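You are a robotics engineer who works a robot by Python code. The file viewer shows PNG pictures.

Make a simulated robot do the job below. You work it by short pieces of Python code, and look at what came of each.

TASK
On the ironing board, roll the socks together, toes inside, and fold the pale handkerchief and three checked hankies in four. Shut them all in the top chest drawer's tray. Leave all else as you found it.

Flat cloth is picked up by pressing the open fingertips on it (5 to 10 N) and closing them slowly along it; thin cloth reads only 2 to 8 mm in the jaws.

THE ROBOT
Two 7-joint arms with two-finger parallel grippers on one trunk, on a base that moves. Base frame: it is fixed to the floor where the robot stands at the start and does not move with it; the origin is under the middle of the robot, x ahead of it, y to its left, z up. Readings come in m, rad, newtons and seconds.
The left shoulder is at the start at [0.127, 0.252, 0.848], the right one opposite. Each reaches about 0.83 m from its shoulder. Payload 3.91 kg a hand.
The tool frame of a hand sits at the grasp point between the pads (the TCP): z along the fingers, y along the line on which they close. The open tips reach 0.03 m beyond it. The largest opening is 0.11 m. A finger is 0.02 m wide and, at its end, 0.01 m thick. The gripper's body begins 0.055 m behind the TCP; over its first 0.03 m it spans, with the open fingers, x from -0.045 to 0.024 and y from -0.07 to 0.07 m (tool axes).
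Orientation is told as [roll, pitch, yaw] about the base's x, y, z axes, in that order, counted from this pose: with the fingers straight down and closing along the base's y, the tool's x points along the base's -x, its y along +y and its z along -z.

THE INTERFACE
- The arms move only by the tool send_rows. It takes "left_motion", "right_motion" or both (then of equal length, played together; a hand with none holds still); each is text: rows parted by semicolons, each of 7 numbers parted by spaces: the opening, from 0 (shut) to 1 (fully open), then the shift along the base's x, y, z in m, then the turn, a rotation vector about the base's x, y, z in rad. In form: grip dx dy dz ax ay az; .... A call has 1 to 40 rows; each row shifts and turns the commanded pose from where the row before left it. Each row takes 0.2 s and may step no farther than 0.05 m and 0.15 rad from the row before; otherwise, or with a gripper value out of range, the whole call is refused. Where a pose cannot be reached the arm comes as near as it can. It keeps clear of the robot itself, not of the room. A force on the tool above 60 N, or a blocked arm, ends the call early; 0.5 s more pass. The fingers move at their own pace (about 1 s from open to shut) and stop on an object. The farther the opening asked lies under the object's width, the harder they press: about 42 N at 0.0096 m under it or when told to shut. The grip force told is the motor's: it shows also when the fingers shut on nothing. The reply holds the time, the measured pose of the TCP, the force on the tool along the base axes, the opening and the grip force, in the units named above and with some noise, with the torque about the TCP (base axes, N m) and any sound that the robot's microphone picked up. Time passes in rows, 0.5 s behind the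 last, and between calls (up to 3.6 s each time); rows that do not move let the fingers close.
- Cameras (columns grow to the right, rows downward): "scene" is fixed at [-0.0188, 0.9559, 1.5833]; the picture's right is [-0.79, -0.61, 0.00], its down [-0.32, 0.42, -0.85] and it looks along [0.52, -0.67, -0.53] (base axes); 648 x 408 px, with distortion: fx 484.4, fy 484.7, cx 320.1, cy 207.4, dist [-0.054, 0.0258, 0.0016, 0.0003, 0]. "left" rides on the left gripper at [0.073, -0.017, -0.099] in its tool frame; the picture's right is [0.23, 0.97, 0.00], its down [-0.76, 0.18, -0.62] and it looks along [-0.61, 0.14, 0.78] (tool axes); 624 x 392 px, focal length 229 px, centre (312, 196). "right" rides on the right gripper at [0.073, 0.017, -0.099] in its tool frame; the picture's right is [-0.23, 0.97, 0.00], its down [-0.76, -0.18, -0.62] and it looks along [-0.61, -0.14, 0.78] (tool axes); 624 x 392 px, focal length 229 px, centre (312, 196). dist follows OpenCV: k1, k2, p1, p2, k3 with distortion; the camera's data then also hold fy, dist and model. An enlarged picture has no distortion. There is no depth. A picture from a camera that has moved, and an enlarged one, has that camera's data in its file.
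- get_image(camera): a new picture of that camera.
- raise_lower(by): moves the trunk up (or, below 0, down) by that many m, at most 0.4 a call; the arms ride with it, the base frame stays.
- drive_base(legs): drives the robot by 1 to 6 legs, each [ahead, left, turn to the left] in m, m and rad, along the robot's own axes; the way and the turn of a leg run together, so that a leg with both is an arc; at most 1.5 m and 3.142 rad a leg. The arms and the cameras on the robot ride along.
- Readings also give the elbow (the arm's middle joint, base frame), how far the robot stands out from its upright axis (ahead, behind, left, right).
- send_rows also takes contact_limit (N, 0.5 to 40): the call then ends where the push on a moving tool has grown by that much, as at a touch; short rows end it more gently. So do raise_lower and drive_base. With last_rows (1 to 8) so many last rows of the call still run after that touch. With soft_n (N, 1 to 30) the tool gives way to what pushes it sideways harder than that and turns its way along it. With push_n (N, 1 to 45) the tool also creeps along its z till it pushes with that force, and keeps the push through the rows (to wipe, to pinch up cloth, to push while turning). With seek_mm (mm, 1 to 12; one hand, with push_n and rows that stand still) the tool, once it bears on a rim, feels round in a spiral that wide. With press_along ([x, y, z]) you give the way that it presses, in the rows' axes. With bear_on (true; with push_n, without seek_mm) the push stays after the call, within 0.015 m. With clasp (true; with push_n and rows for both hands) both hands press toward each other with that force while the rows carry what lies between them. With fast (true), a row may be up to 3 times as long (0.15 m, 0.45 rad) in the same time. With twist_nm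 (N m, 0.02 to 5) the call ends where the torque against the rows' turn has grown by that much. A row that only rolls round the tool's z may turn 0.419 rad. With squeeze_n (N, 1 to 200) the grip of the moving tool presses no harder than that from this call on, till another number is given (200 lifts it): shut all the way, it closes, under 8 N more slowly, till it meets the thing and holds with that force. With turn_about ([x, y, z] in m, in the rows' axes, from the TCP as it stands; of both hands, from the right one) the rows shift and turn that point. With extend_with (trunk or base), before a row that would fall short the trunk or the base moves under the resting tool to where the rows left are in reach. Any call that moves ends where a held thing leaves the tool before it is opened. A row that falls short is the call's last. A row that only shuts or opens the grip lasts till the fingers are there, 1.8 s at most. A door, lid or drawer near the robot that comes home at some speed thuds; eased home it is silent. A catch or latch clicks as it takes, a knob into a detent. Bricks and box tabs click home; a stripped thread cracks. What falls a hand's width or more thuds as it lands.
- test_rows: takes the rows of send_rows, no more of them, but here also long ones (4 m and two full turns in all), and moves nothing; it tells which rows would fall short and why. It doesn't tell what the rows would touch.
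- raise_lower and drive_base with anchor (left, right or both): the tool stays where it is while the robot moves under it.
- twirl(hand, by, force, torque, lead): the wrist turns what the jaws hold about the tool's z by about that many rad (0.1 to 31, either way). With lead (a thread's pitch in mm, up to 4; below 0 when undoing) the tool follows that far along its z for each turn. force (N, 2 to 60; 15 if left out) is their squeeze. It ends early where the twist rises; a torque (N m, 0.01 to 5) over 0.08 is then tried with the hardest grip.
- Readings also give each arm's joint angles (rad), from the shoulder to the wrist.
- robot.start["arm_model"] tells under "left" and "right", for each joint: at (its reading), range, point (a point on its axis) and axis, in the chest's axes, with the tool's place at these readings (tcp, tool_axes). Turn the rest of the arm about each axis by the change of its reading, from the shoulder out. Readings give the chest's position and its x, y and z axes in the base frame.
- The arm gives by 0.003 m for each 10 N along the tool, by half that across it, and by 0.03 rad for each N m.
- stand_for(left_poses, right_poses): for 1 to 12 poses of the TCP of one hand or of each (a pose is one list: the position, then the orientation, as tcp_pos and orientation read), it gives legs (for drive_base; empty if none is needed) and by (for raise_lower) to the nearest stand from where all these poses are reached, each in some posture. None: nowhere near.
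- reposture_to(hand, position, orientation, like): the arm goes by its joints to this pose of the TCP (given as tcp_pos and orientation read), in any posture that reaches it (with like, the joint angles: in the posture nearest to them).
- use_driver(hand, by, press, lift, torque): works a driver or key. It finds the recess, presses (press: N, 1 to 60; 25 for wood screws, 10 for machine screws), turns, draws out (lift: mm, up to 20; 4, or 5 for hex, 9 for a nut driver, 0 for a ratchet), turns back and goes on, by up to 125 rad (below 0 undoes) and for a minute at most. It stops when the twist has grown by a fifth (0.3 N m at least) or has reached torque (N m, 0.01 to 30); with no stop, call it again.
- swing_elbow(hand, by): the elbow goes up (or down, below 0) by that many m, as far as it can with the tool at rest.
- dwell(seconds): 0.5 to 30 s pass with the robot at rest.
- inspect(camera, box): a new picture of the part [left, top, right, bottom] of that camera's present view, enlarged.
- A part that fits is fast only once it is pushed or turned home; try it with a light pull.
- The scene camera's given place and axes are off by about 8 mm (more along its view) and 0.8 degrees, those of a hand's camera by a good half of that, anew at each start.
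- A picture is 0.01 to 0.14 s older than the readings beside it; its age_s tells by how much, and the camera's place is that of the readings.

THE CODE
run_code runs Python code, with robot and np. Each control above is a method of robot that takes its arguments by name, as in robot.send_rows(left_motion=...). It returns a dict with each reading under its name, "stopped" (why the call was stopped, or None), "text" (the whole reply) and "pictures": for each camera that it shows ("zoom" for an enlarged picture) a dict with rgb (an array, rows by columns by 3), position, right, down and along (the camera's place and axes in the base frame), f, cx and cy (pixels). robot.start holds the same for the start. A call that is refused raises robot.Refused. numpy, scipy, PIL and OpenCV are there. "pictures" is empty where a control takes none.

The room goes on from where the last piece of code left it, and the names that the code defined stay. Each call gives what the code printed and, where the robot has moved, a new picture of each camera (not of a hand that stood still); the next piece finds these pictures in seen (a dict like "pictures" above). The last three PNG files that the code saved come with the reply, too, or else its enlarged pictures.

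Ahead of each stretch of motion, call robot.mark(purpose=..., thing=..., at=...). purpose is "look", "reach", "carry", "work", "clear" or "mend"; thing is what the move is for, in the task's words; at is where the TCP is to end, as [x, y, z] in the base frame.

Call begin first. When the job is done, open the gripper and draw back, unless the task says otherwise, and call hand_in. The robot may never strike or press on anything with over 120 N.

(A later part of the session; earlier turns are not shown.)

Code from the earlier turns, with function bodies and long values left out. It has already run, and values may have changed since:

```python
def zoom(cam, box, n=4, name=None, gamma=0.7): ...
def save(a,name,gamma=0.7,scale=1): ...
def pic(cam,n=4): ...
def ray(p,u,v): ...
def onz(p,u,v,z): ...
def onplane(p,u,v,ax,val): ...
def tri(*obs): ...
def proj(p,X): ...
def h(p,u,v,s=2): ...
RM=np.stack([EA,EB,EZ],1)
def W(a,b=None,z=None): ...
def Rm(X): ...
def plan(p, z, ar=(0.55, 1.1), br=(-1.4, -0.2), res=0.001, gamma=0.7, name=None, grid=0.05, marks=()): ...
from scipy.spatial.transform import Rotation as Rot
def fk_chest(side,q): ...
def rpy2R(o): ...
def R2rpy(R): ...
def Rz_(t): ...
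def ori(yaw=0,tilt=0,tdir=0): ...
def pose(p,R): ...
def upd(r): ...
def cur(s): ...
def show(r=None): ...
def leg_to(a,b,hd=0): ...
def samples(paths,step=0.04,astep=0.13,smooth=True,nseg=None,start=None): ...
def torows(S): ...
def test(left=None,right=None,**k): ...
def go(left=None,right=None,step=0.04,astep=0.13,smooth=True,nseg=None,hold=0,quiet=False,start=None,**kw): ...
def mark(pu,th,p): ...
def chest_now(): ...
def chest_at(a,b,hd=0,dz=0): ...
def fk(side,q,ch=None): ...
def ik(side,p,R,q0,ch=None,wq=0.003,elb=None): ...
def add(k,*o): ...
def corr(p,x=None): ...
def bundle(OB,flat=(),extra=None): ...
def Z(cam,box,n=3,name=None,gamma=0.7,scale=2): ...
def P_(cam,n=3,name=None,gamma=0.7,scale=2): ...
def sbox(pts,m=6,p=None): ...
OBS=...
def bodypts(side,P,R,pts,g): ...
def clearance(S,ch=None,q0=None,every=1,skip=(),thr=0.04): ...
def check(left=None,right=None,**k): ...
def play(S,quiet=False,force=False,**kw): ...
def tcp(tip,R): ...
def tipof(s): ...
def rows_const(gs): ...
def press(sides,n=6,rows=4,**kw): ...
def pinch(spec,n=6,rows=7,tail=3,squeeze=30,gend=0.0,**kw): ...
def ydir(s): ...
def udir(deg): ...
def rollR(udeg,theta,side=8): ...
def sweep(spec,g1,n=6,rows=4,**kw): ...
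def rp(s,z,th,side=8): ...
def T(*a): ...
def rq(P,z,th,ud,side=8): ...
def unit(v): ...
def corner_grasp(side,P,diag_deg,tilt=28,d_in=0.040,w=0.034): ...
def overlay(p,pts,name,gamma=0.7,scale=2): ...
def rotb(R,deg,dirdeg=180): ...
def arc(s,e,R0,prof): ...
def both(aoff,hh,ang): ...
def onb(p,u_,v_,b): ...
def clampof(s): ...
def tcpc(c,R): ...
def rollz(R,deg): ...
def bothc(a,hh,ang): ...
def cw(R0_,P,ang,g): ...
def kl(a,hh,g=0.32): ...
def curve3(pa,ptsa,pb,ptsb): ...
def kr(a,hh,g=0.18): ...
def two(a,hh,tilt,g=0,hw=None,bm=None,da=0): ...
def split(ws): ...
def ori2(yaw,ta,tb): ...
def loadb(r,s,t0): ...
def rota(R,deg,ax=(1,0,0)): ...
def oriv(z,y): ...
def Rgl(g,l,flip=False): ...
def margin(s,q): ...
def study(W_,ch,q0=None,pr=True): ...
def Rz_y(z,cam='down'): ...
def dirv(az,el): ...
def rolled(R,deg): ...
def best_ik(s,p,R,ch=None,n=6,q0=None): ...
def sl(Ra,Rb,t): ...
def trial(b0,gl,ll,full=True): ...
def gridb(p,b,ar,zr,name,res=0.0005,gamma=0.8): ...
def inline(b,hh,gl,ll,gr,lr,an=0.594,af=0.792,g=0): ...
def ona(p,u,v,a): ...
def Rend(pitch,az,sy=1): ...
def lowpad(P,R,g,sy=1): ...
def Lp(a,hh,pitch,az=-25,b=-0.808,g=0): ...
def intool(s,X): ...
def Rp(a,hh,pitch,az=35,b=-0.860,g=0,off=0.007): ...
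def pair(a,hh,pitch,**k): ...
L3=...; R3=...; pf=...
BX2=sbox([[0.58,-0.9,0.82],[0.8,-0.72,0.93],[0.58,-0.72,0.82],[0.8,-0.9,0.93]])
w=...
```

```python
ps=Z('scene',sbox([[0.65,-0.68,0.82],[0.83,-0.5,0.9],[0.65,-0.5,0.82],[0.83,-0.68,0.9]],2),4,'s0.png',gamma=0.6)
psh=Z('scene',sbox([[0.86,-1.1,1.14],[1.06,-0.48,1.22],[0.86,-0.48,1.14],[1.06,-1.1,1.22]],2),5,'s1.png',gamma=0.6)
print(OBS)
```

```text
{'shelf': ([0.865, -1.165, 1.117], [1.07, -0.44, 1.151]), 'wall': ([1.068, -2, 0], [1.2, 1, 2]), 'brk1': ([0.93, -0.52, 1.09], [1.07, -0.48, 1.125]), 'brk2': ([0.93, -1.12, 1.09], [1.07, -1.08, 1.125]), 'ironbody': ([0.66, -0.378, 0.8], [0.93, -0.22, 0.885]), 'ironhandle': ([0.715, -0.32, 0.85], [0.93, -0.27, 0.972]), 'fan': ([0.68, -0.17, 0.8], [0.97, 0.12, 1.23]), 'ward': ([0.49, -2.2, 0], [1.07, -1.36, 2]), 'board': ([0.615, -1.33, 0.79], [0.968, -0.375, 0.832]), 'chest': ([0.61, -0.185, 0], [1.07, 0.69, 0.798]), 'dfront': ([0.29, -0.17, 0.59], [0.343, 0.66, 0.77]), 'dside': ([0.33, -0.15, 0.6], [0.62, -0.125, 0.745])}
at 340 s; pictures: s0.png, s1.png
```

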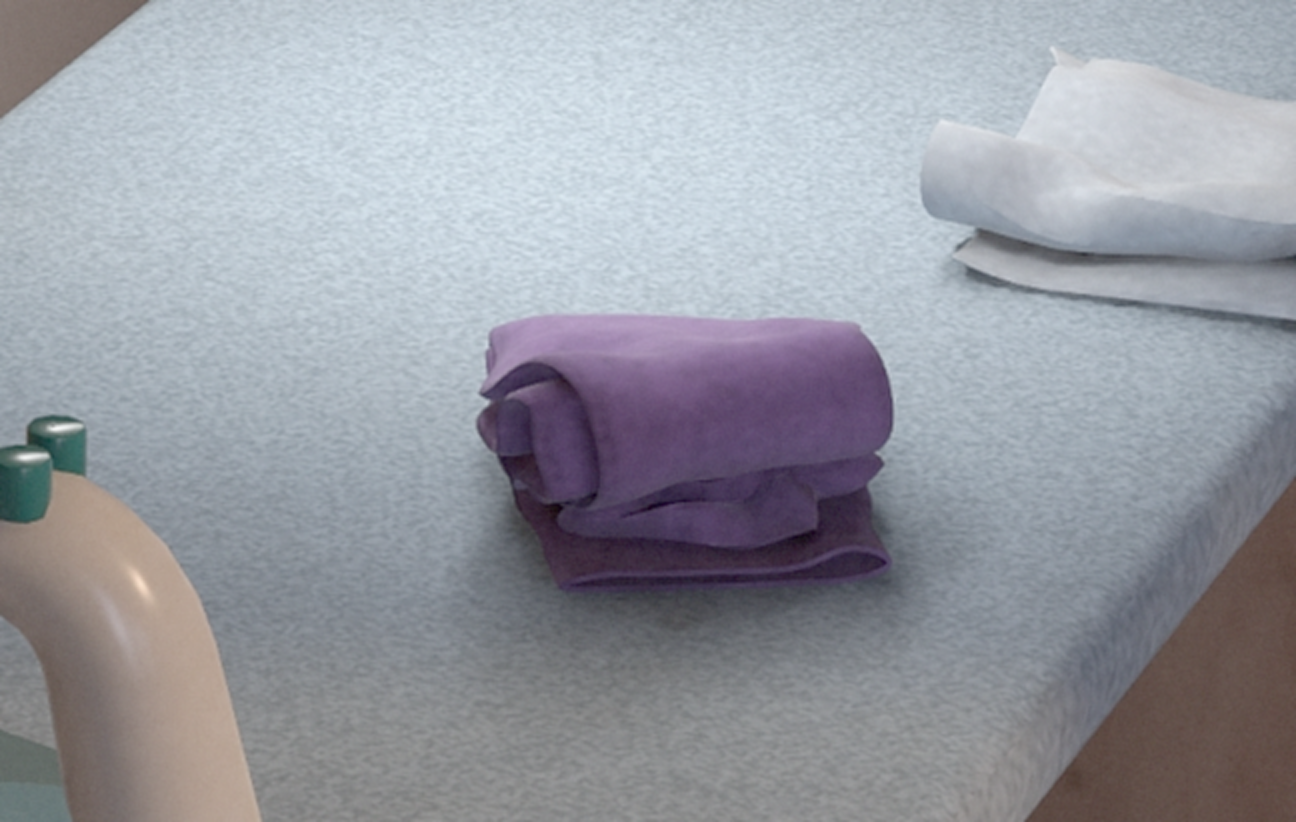

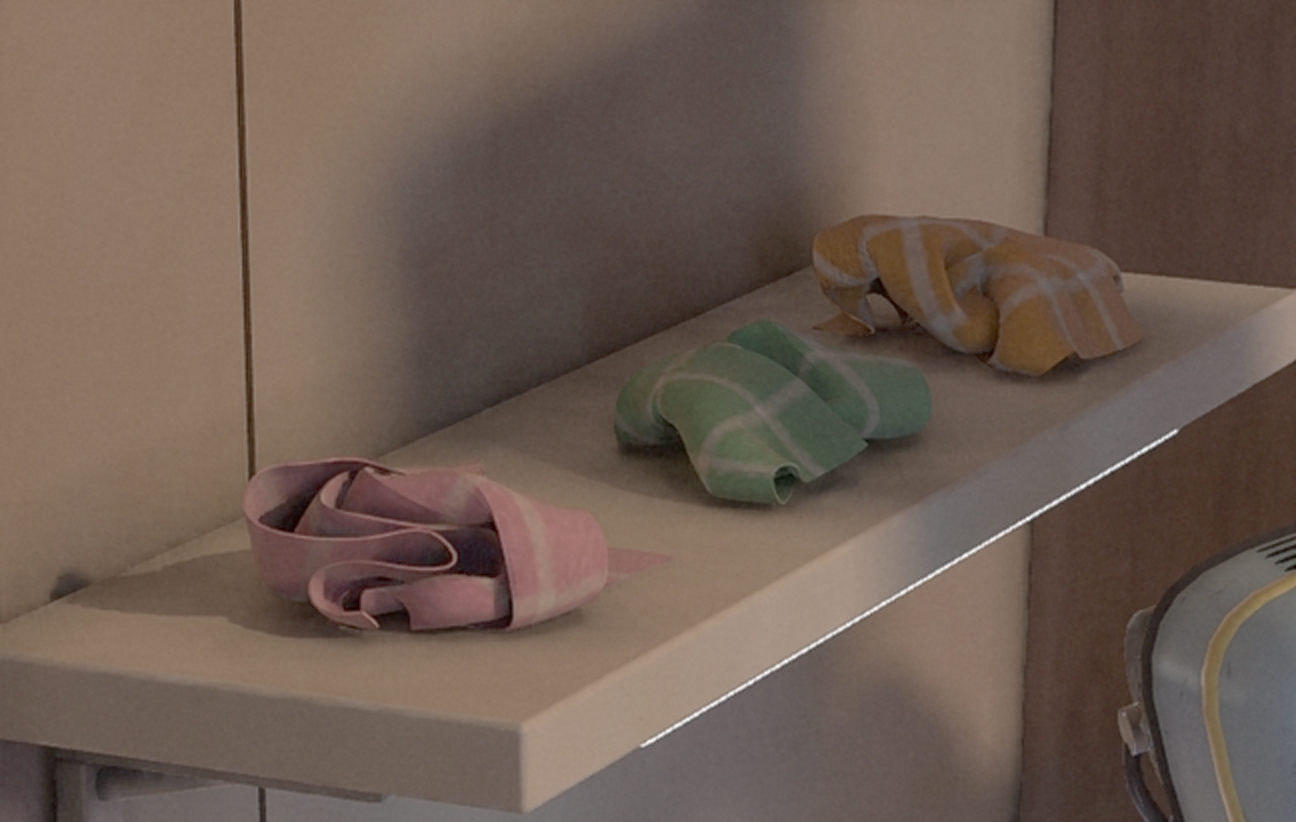

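```python
print('cuff',Rm(onz(ps,563/2,588/2,0.833)),Rm(onz(ps,890/2,565/2,0.835)))
for nm,(u,v) in dict(orange=(1143,337),orange2=(1078,360),green=(866,443),pink=(668,560)).items(): print(nm,Rm(onz(psh,u/2,v/2,1.152)))
pl_,Rl_=cur('left');pr_,Rr_=cur('right')
RL1=ori2(32,15,0)
def Rfw(az,pitch,roll):
    """hand pointing forward; roll 0: camera up, +90: camera left, -90: camera right, 180: camera down"""
    return rolled(Rz_y(dirv(az,-pitch),'up'),-roll)
print((RM.T@Rfw(0,0,90))[:,0],(RM.T@Rfw(0,0,0))[:,0])
RR1=Rfw(0,20,0)
print(Rot.from_matrix(RR1@Rr_.T).magnitude(),Rot.from_matrix(RL1@Rl_.T).magnitude())
WL=[(pl_+[0,0.04,0.012],sl(Rl_,RL1,0.33),0.4),(pl_+[0.005,0.10,0.012],sl(Rl_,RL1,0.66),0.7),(tcp([0.735,-0.592,0.925],RL1),RL1,0.85)]
WR=[([0.70,-0.96,1.03],sl(Rr_,RR1,0.33),0.25),([0.71,-0.98,1.14],sl(Rr_,RR1,0.66),0.3),(tcp([0.81,-1.0,1.215],RR1),RR1,0.35)]
check(left=WL,right=WR)
```

```text
cuff [ 0.742  -0.5388  0.833 ] [ 0.6778 -0.5785  0.835 ]
orange [ 0.8874 -1.0318  1.152 ]
orange2 [ 0.8955 -0.9814  1.152 ]
green [ 0.9153 -0.8174  1.152 ]
pink [ 0.9094 -0.6327  1.152 ]
[-0.  1.  0.] [0. 0. 1.]
2.1665272912016094 2.1043856293505887
TEST 18 rows: every row is in reach
left ik err 0.0000 q [ 1.75  0.7  -1.76  1.66  1.27 -1.2   1.59] elb [ 0.48 -0.36  1.21]
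right ik err 0.0000 q [ 2.19  0.77 -1.85  2.    0.57 -1.16 -1.59] elb [ 0.46 -1.27  1.32]
hands (0.161, 'body', 'body', 6)
near: {('right', 'ward'): (0.028, 'elbow', 18)}
at 340 s; pictures: scene
```

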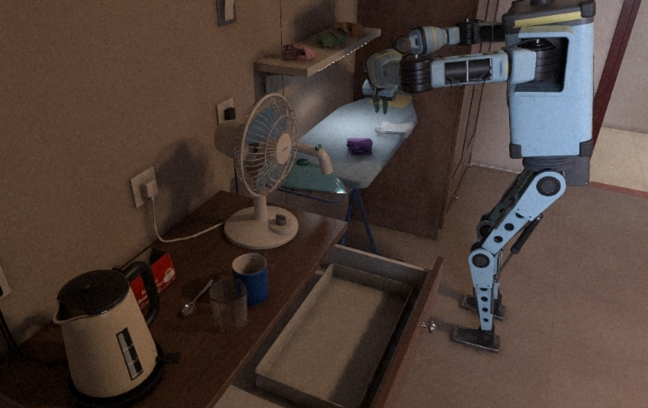

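```python
mark('reach','socks',WL[-1][0])
r=go(left=WL,right=WR,step=0.045,astep=0.145)
pL=P_('left',3,'l0.png');pR=P_('right',3,'r0.png')
```

```text
t 344.1 stopped None
l [ 0.7272 -0.5925  0.9542] z [ 0.26 -0.   -0.97] y [-0.51  0.85 -0.14] F [0.2 0.7 0.4] w 0.0934 g 0.1 q [ 1.78  0.7  -1.8   1.66  1.29 -1.18  1.6 ] elb [ 0.48 -0.36  1.21]
r [ 0.7823 -0.9998  1.225 ] z [ 0.94 -0.01 -0.35] y [-0.01 -1.    0.  ] F [-0.1 -0.5  0.8] w 0.0368 g 0.2 q [ 2.19  0.77 -1.85  2.    0.57 -1.18 -1.59] elb [ 0.46 -1.27  1.32]
base [ 0.1866 -0.8135] 0.2 chest [ 0.1947 -0.8098  1.2369] bow 14.1 out [0.63, 0.28, 0.52, 0.53] travel [-0.486, 0.029]
NOTE: ["left joints allow a turn about the tool's z of: [4.538, -1.396]", "right joints allow a turn about the tool's z of: [6.283, -1.92]"]
at 344 s; pictures: scene, right, left, l0.png, r0.png
```

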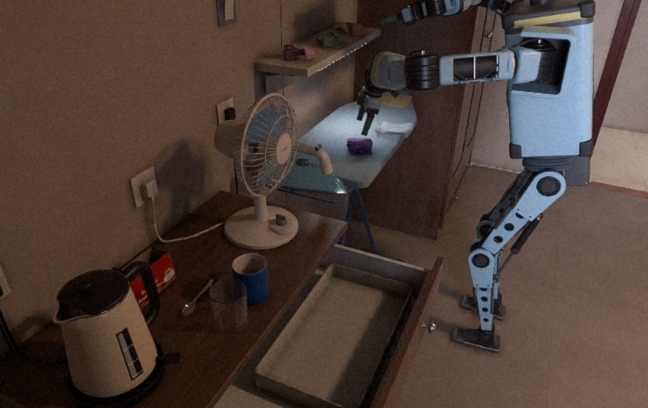

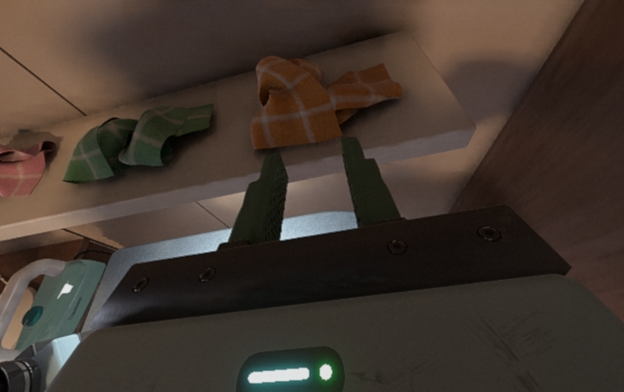

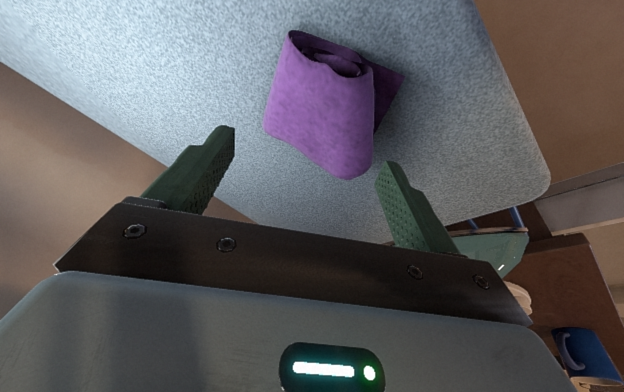

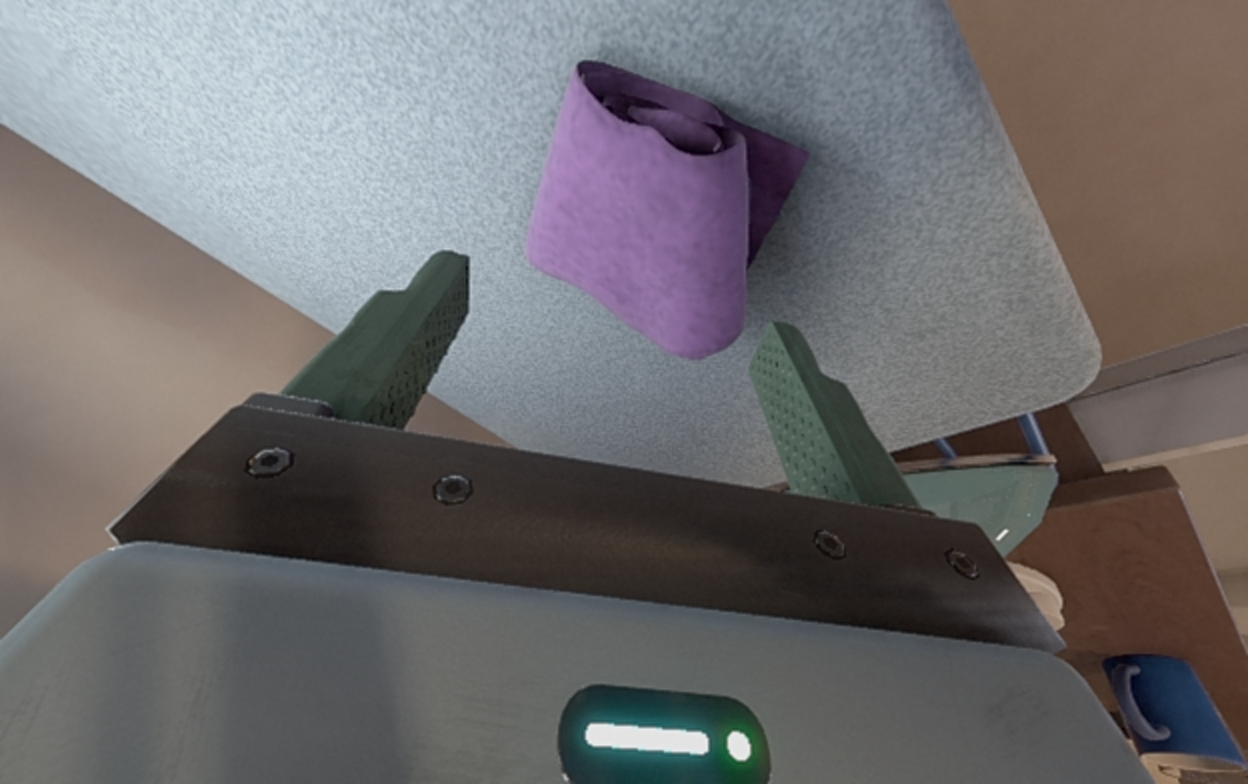

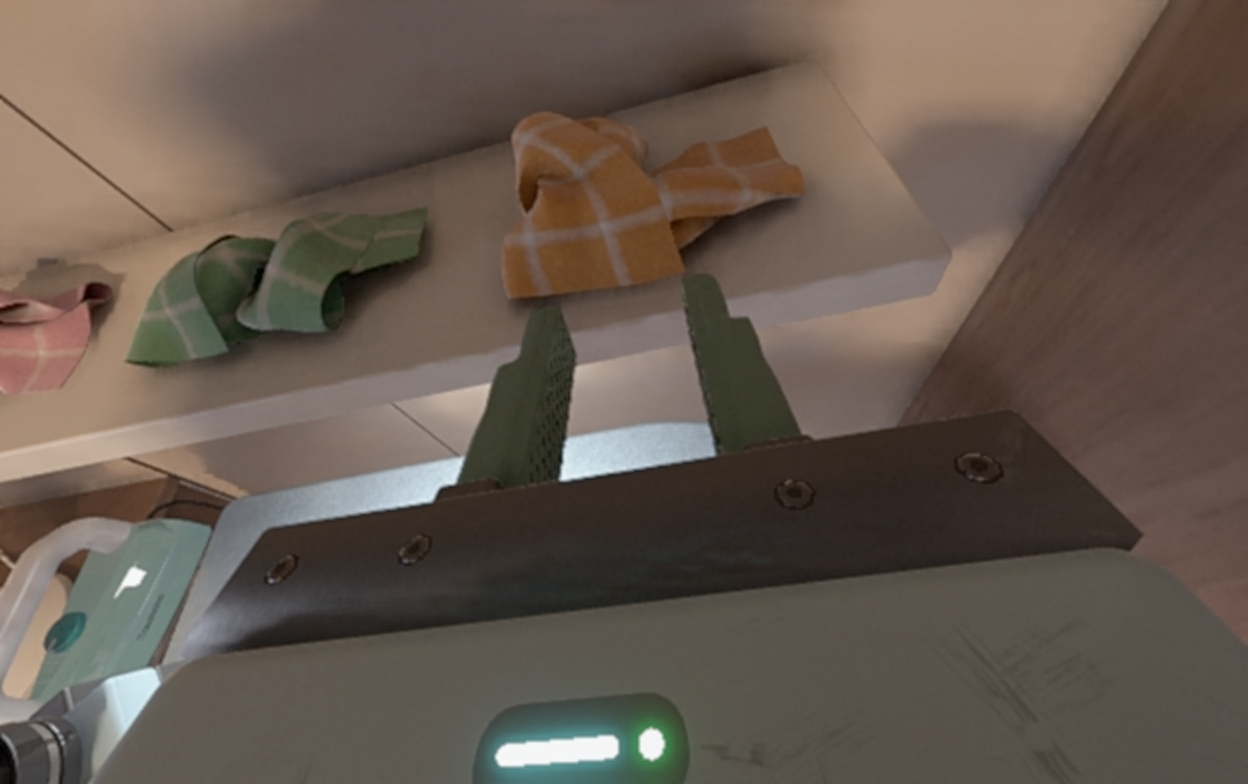

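```python
pl2=Z('left',[240,20,430,190],4,'l1.png',gamma=0.55)
pr2=Z('right',[230,40,420,165],5,'r1.png',gamma=0.5)
pr3=Z('right',[50,85,230,200],5,'r2.png',gamma=0.5)
```

```text
at 344 s; pictures: l1.png, r1.png, r2.png
```

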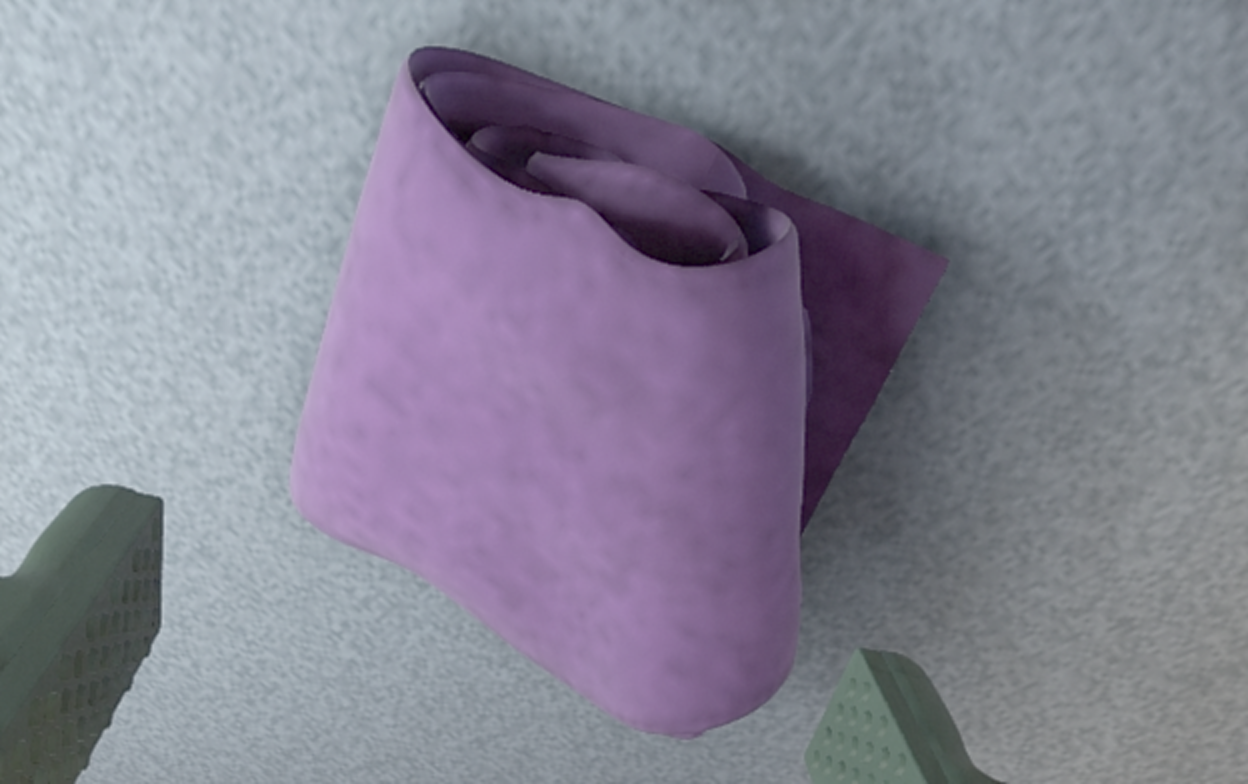

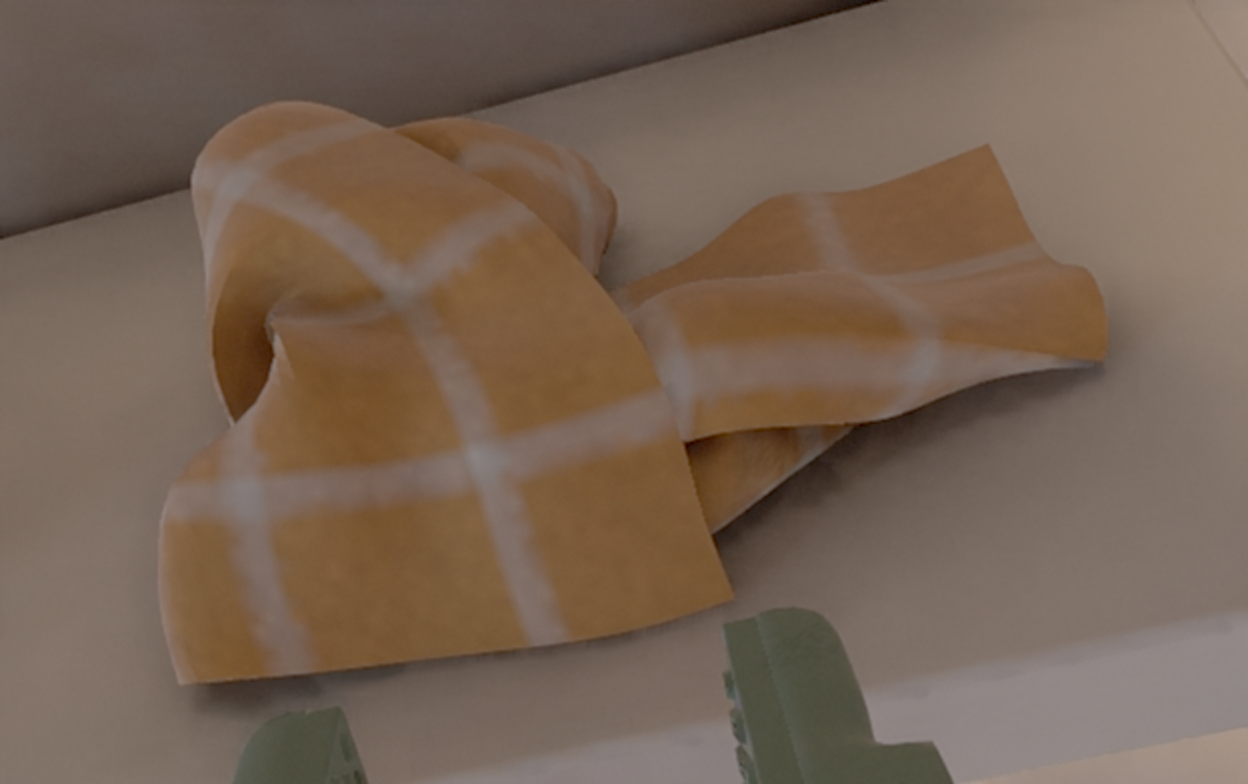

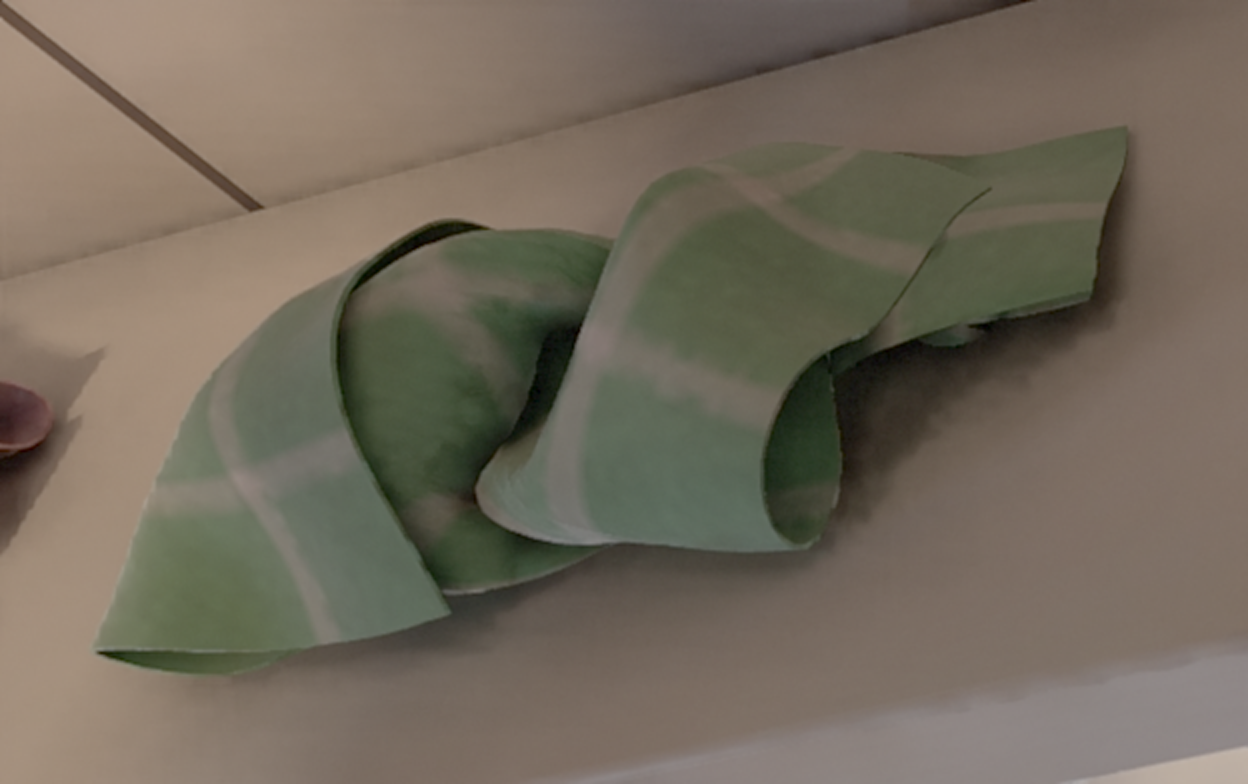

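```python
u=dirv(122,0);v=dirv(32,0)
def uv_(X): return np.round([X@u,X@v,X[2]],4)
for nm,(x,y,z) in dict(rear_near=(408,60,0.848),rear_far=(295,490,0.86),front_near=(797,225,0.855),front_mid=(805,450,0.86),front_far=(795,660,0.868),top_near=(580,203,0.878),top_far=(690,738,0.88),cuff=(947,260,0.835),cuff2=(803,532,0.835)).items():
    X=Rm(onz(pl2,x/2,y/2,z));print(nm,X,uv_(X))
print('cuff tri',T(h(pl2,947,260),h(ps,890,565)))
print('orange corner',T(h(pr2,733,598),h(psh,1143,337)))
print('orange left end',T(h(pr2,180,684),h(psh,1038,375)))
print('stripe x',T(h(pr2,483,462),h(psh,1078,278)))
print('stripe end',T(h(pr2,548,643),h(psh,1120,348)),T(h(pr2,295,673),h(psh,1080,358)))
print('green corner',T(h(pr3,450,612),h(psh,866,443)),T(h(pr3,97,652),h(psh,778,472)))
print('shelf edge',Rm(onz(pR,945/2,255/2,1.15)),Rm(onz(pR,400/2,383/2,1.15)))
```

```text
rear_near [ 0.7231 -0.6508  0.848 ] [-0.9351  0.2683  0.848 ]
rear_far [ 0.7923 -0.6196  0.86  ] [-0.9453  0.3436  0.86  ]
front_near [ 0.691  -0.5937  0.855 ] [-0.8697  0.2714  0.855 ]
front_mid [ 0.71   -0.5635  0.86  ] [-0.8541  0.3035  0.86  ]
front_far [ 0.7346 -0.5304  0.868 ] [-0.8391  0.3419  0.868 ]
top_near [ 0.7064 -0.6222  0.878 ] [-0.902   0.2694  0.878 ]
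top_far [ 0.7573 -0.5339  0.88  ] [-0.854   0.3593  0.88  ]
cuff [ 0.6796 -0.5666  0.835 ] [-0.8407  0.2761  0.835 ]
cuff2 [ 0.7293 -0.5363  0.835 ] [-0.8413  0.3343  0.835 ]
cuff tri (array([ 0.677 , -0.5692,  0.8399]), [0.002, 0.002])
orange corner (array([ 0.8868, -1.028 ,  1.1535]), [0.0007, 0.0007])
orange left end (array([ 0.8943, -0.9344,  1.1557]), [0.0001, 0.0001])
stripe x (array([ 0.9019, -0.994 ,  1.1794]), [0.0002, 0.0002])
stripe end (array([ 0.885 , -0.9976,  1.1549]), [0.0004, 0.0004]) (array([ 0.8864, -0.9564,  1.1591]), [0.0008, 0.0008])
green corner (array([ 0.8958, -0.7695,  1.1637]), [0.0001, 0.0001]) (array([ 0.9006, -0.7022,  1.1677]), [0.0005, 0.0005])
shelf edge [ 0.8652 -1.1428  1.15  ] [ 0.8575 -0.8736  1.15  ]
at 344 s; pictures: none, as the robot has not moved
```

```python
RS=ori(32,16,32)
def S_(uu,vv,z): return uu*u+vv*v+[0,0,z]
w=[(tcp(S_(-0.896,0.305,0.895),RS),RS,1.0),(tcp(S_(-0.896,0.316,0.850),RS),RS,1.0)]
if check(left=w):
    mark('reach','socks',w[-1][0])
    r=go(left=w[:1],step=0.015,quiet=True)
    pl2=Z('left',[190,30,450,230],3,'l1.png',gamma=0.55)
```

```text
TEST 4 rows: every row is in reach
left ik err 0.0000 q [ 1.68  0.54 -1.88  1.48  1.18 -1.18  1.64] elb [ 0.51 -0.41  1.18]
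right ik err 0.0000 q [ 2.19  0.77 -1.85  2.    0.57 -1.17 -1.59] elb [ 0.46 -1.27  1.32]
hands (0.266, 'wrist', 'body', 2)
near: {('right', 'ward'): (0.029, 'elbow', 4)}
at 345 s; pictures: scene, left, l1.png
```

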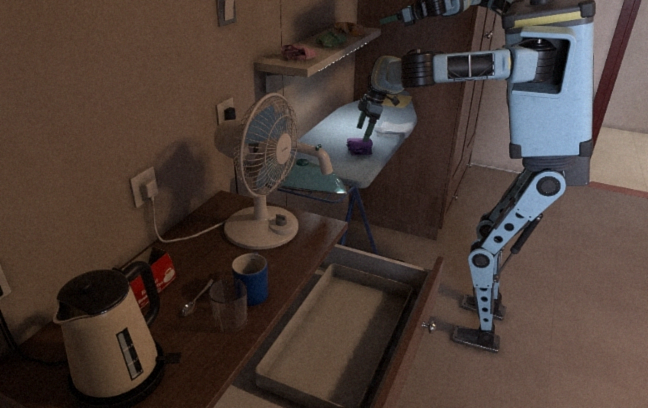

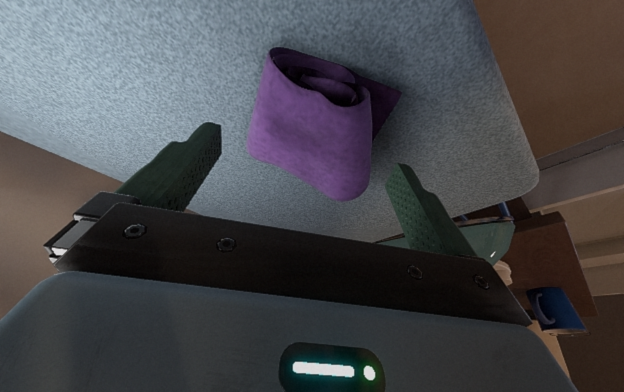

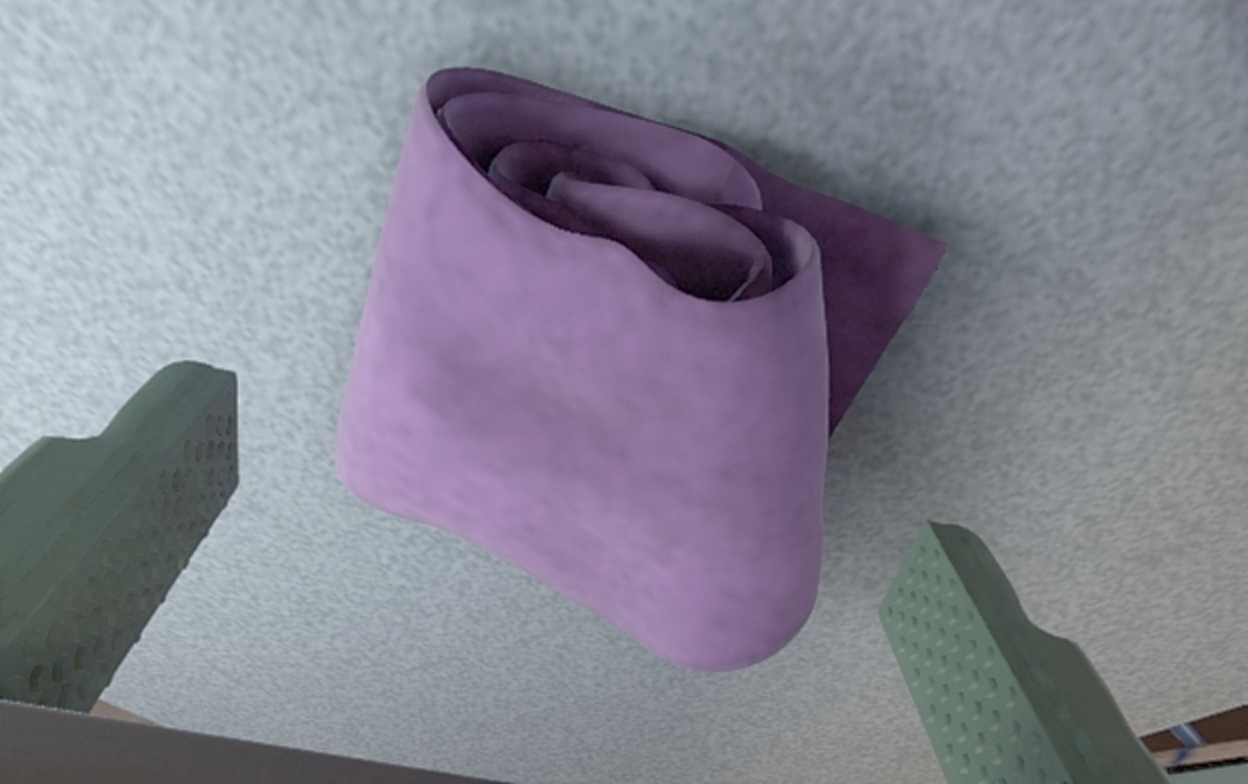

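```python
w=[(tcp(S_(-0.896,0.316,0.849),RS),RS,1.0),(tcp(S_(-0.890,0.316,0.849),RS),RS,0.54)]
r=go(left=w,step=0.02,nseg=[3,5],hold=1,smooth=False,squeeze_n=8)
pl2=Z('left',[190,30,450,230],3,'l1.png',gamma=0.55)
BS=sbox([[0.65,-0.68,0.82],[0.83,-0.5,0.93],[0.65,-0.5,0.82],[0.83,-0.68,0.93]],2)
ps=Z('scene',BS,3,'s0.png',gamma=0.6)
```

```text
t 347.3 stopped None
l [ 0.7327 -0.5921  0.8778] z [ 0.24  0.14 -0.96] y [-0.53  0.85 -0.  ] F [0.2 0.4 0.3] w 0.0854 g 0.1 q [ 1.67  0.56 -1.88  1.5   1.17 -1.18  1.64] elb [ 0.5  -0.4   1.18]
r [ 0.7819 -0.9996  1.225 ] z [ 0.94 -0.01 -0.35] y [-0.01 -1.    0.  ] F [-0.  -0.2  0.7] w 0.0368 g 0.2 q [ 2.19  0.77 -1.85  2.    0.57 -1.18 -1.59] elb [ 0.46 -1.27  1.32]
base [ 0.1866 -0.8135] 0.2 chest [ 0.1942 -0.8096  1.2374] bow 14.0 out [0.63, 0.28, 0.48, 0.53] travel [-0.486, 0.029]
NOTE: ["left joints allow a turn about the tool's z of: [4.712, -1.396]"]
at 349 s; pictures: scene, left, l1.png, s0.png
```

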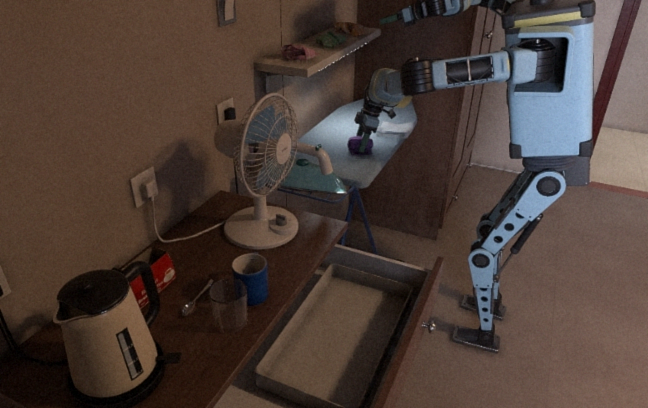

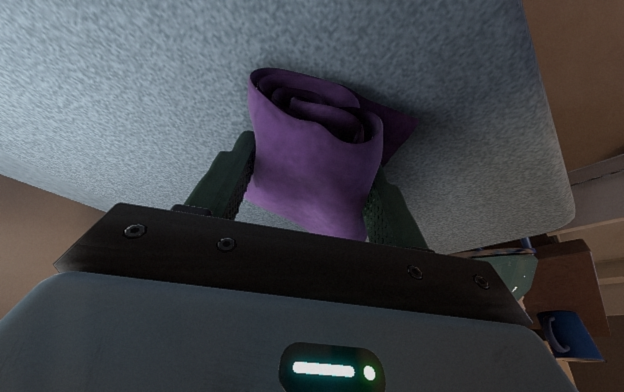

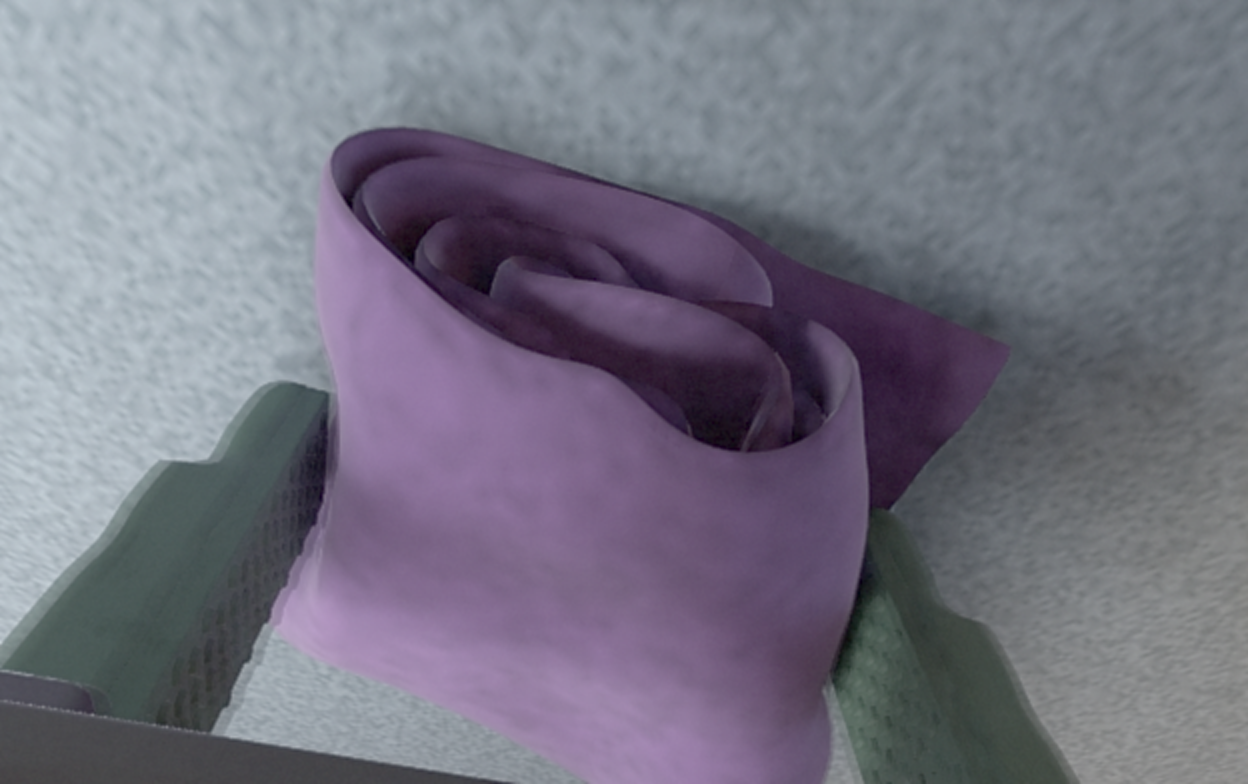

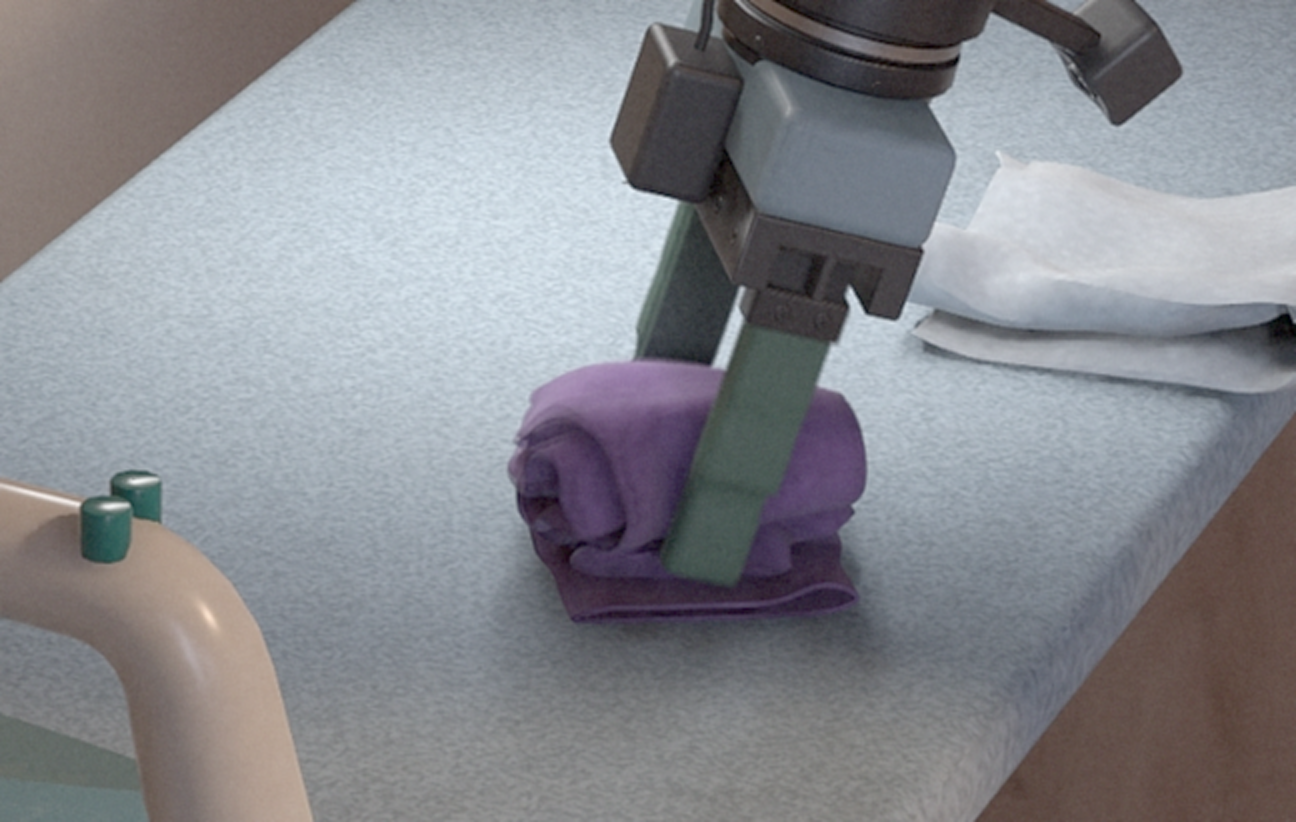

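```python
pl2=Z('left',[190,30,450,230],2,'l1.png',gamma=0.55)
ps=Z('scene',BS,2,'s0.png',gamma=0.6)
r=robot.get_image(camera='left');print(r['text'][:900])
```

```text
taken
at 349 s; pictures: l1.png, s0.png
```

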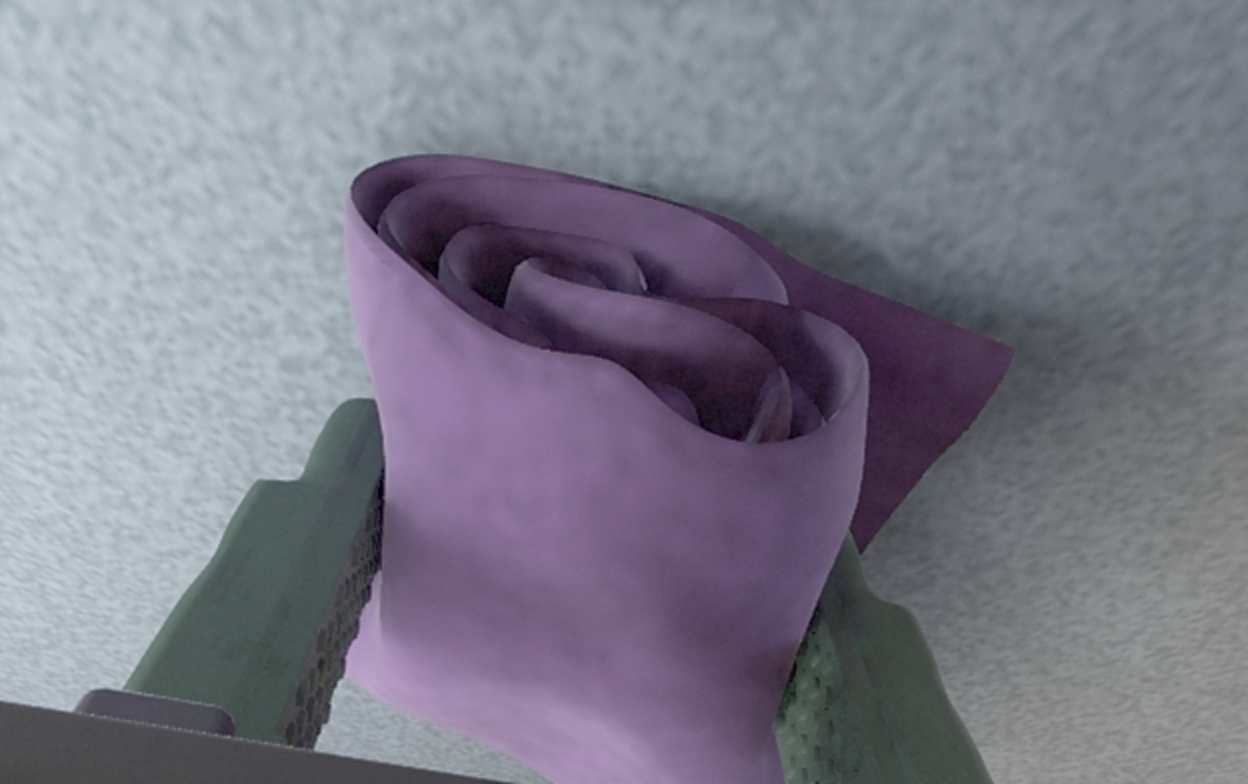

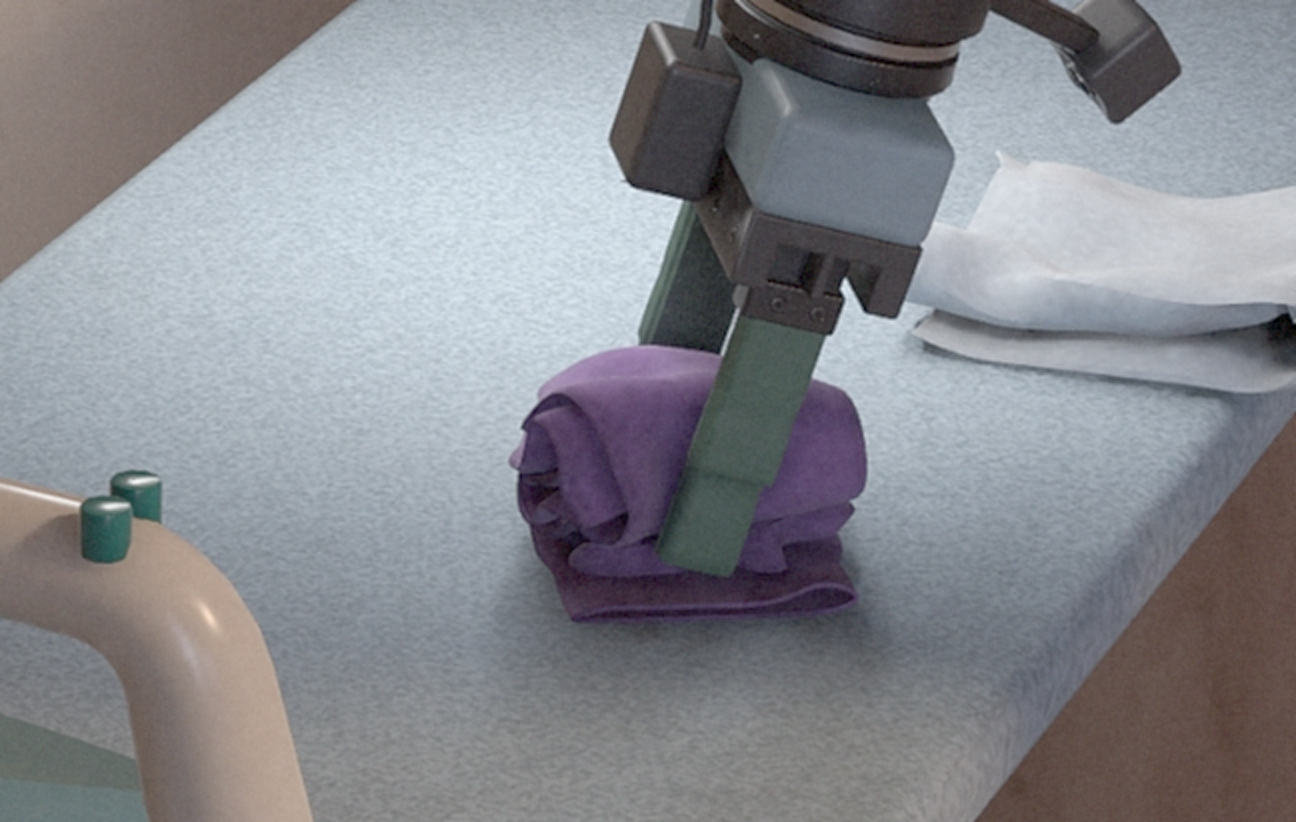

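```python
def RSy(y): return ori(y,16,y)
w=[(tcp([0.758,-0.616,0.853],RSy(32)),RSy(32),0.54),(tcp([0.792,-0.675,0.853],RSy(24)),RSy(24),0.54),(tcp([0.815,-0.755,0.853],RSy(12)),RSy(12),0.54),(tcp([0.822,-0.84,0.850],RSy(4)),RSy(4),0.54)]
if check(left=w):
    mark('carry','socks',w[-1][0])
    r=go(left=w[:2],step=0.022)
    pl2=Z('left',[190,30,450,230],2,'l1.png',gamma=0.55)
    BS2=sbox([[0.65,-0.9,0.82],[0.89,-0.6,0.93],[0.65,-0.6,0.82],[0.89,-0.9,0.93]],2)
    ps=Z('scene',BS2,2,'s0.png',gamma=0.6)
```

```text
TEST 9 rows: left hand would fall short: row 9 (row 9: the arm would meet the robot's body; short by 0.005 m and 0.0 rad; the last pose is in reach with the trunk moved by -0.1 m; with extend_with the robot looks for a place from which the rows are in reach)
left ik err 0.0005 q [ 1.54 -0.35 -1.74  0.26  1.37 -1.09  0.76] elb [ 0.5  -0.7   1.14]
right ik err 0.0000 q [ 2.19  0.77 -1.85  2.    0.57 -1.17 -1.59] elb [ 0.46 -1.27  1.32]
hands (0.109, 'fore', 'body', 10)
near: {('right', 'ward'): (0.029, 'elbow', 0)}
at 349 s; pictures: scene, left
```

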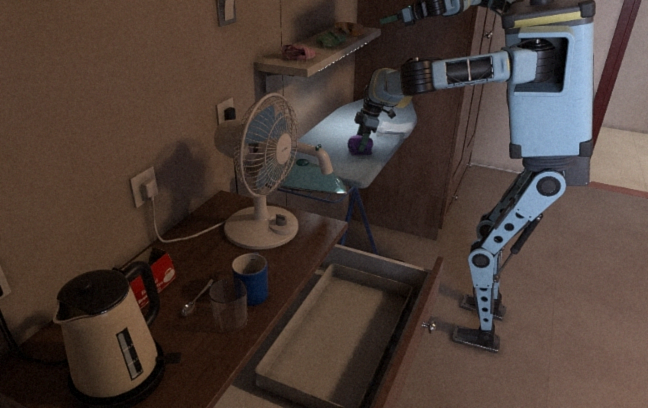

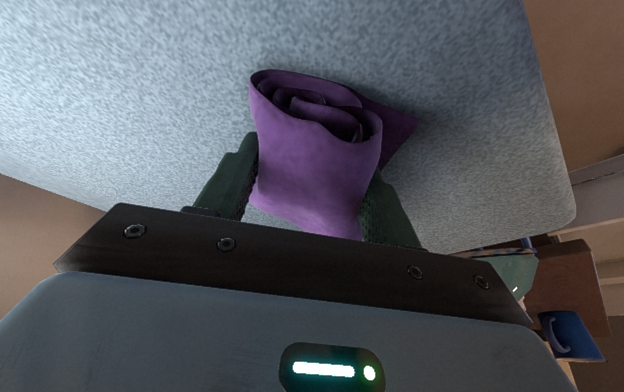

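```python
w=[(tcp([0.758,-0.616,0.853],RSy(32)),RSy(32),0.54),(tcp([0.792,-0.675,0.853],RSy(24)),RSy(24),0.54),(tcp([0.812,-0.75,0.853],RSy(12)),RSy(12),0.54),(tcp([0.814,-0.822,0.850],RSy(4)),RSy(4),0.54)]
if check(left=w):
    mark('carry','socks',w[-1][0])
    r=go(left=w[:2],step=0.022)
    pl2=Z('left',[190,30,450,230],2,'l1.png',gamma=0.55)
    BS2=sbox([[0.65,-0.9,0.82],[0.89,-0.6,0.93],[0.65,-0.6,0.82],[0.89,-0.9,0.93]],2)
    ps=Z('scene',BS2,2,'s0.png',gamma=0.6)
```

```text
TEST 7 rows: every row is in reach
left ik err 0.0001 q [ 1.57 -0.16 -1.78  0.61  1.33 -1.11  0.95] elb [ 0.53 -0.64  1.15]
right ik err 0.0000 q [ 2.19  0.77 -1.85  2.    0.57 -1.17 -1.59] elb [ 0.46 -1.27  1.32]
hands (0.128, 'wrist', 'body', 8)
near: {('right', 'ward'): (0.029, 'elbow', 0)}
t 351.0 stopped None
l [ 0.785  -0.6787  0.8819] z [ 0.25  0.11 -0.96] y [-0.41  0.91  0.  ] F [-0.1  0.8  0.5] w 0.0589 g 0.0 q [ 1.66  0.27 -1.86  1.15  1.26 -1.16  1.43] elb [ 0.53 -0.49  1.17]
r [ 0.7818 -0.9998  1.2252] z [ 0.94 -0.01 -0.35] y [-0.01 -1.    0.  ] F [-0.2 -0.1  0.7] w 0.0368 g 0.0 q [ 2.19  0.77 -1.85  2.    0.57 -1.18 -1.59] elb [ 0.46 -1.27  1.32]
base [ 0.1866 -0.8135] 0.2 chest [ 0.1944 -0.8099  1.2372] bow 14.0 out [0.63, 0.28, 0.39, 0.53] travel [-0.486, 0.029]
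NOTE: ["left joints allow a turn about the tool's z of: [4.363, -1.571]"]
at 351 s; pictures: scene, left, l1.png, s0.png
```

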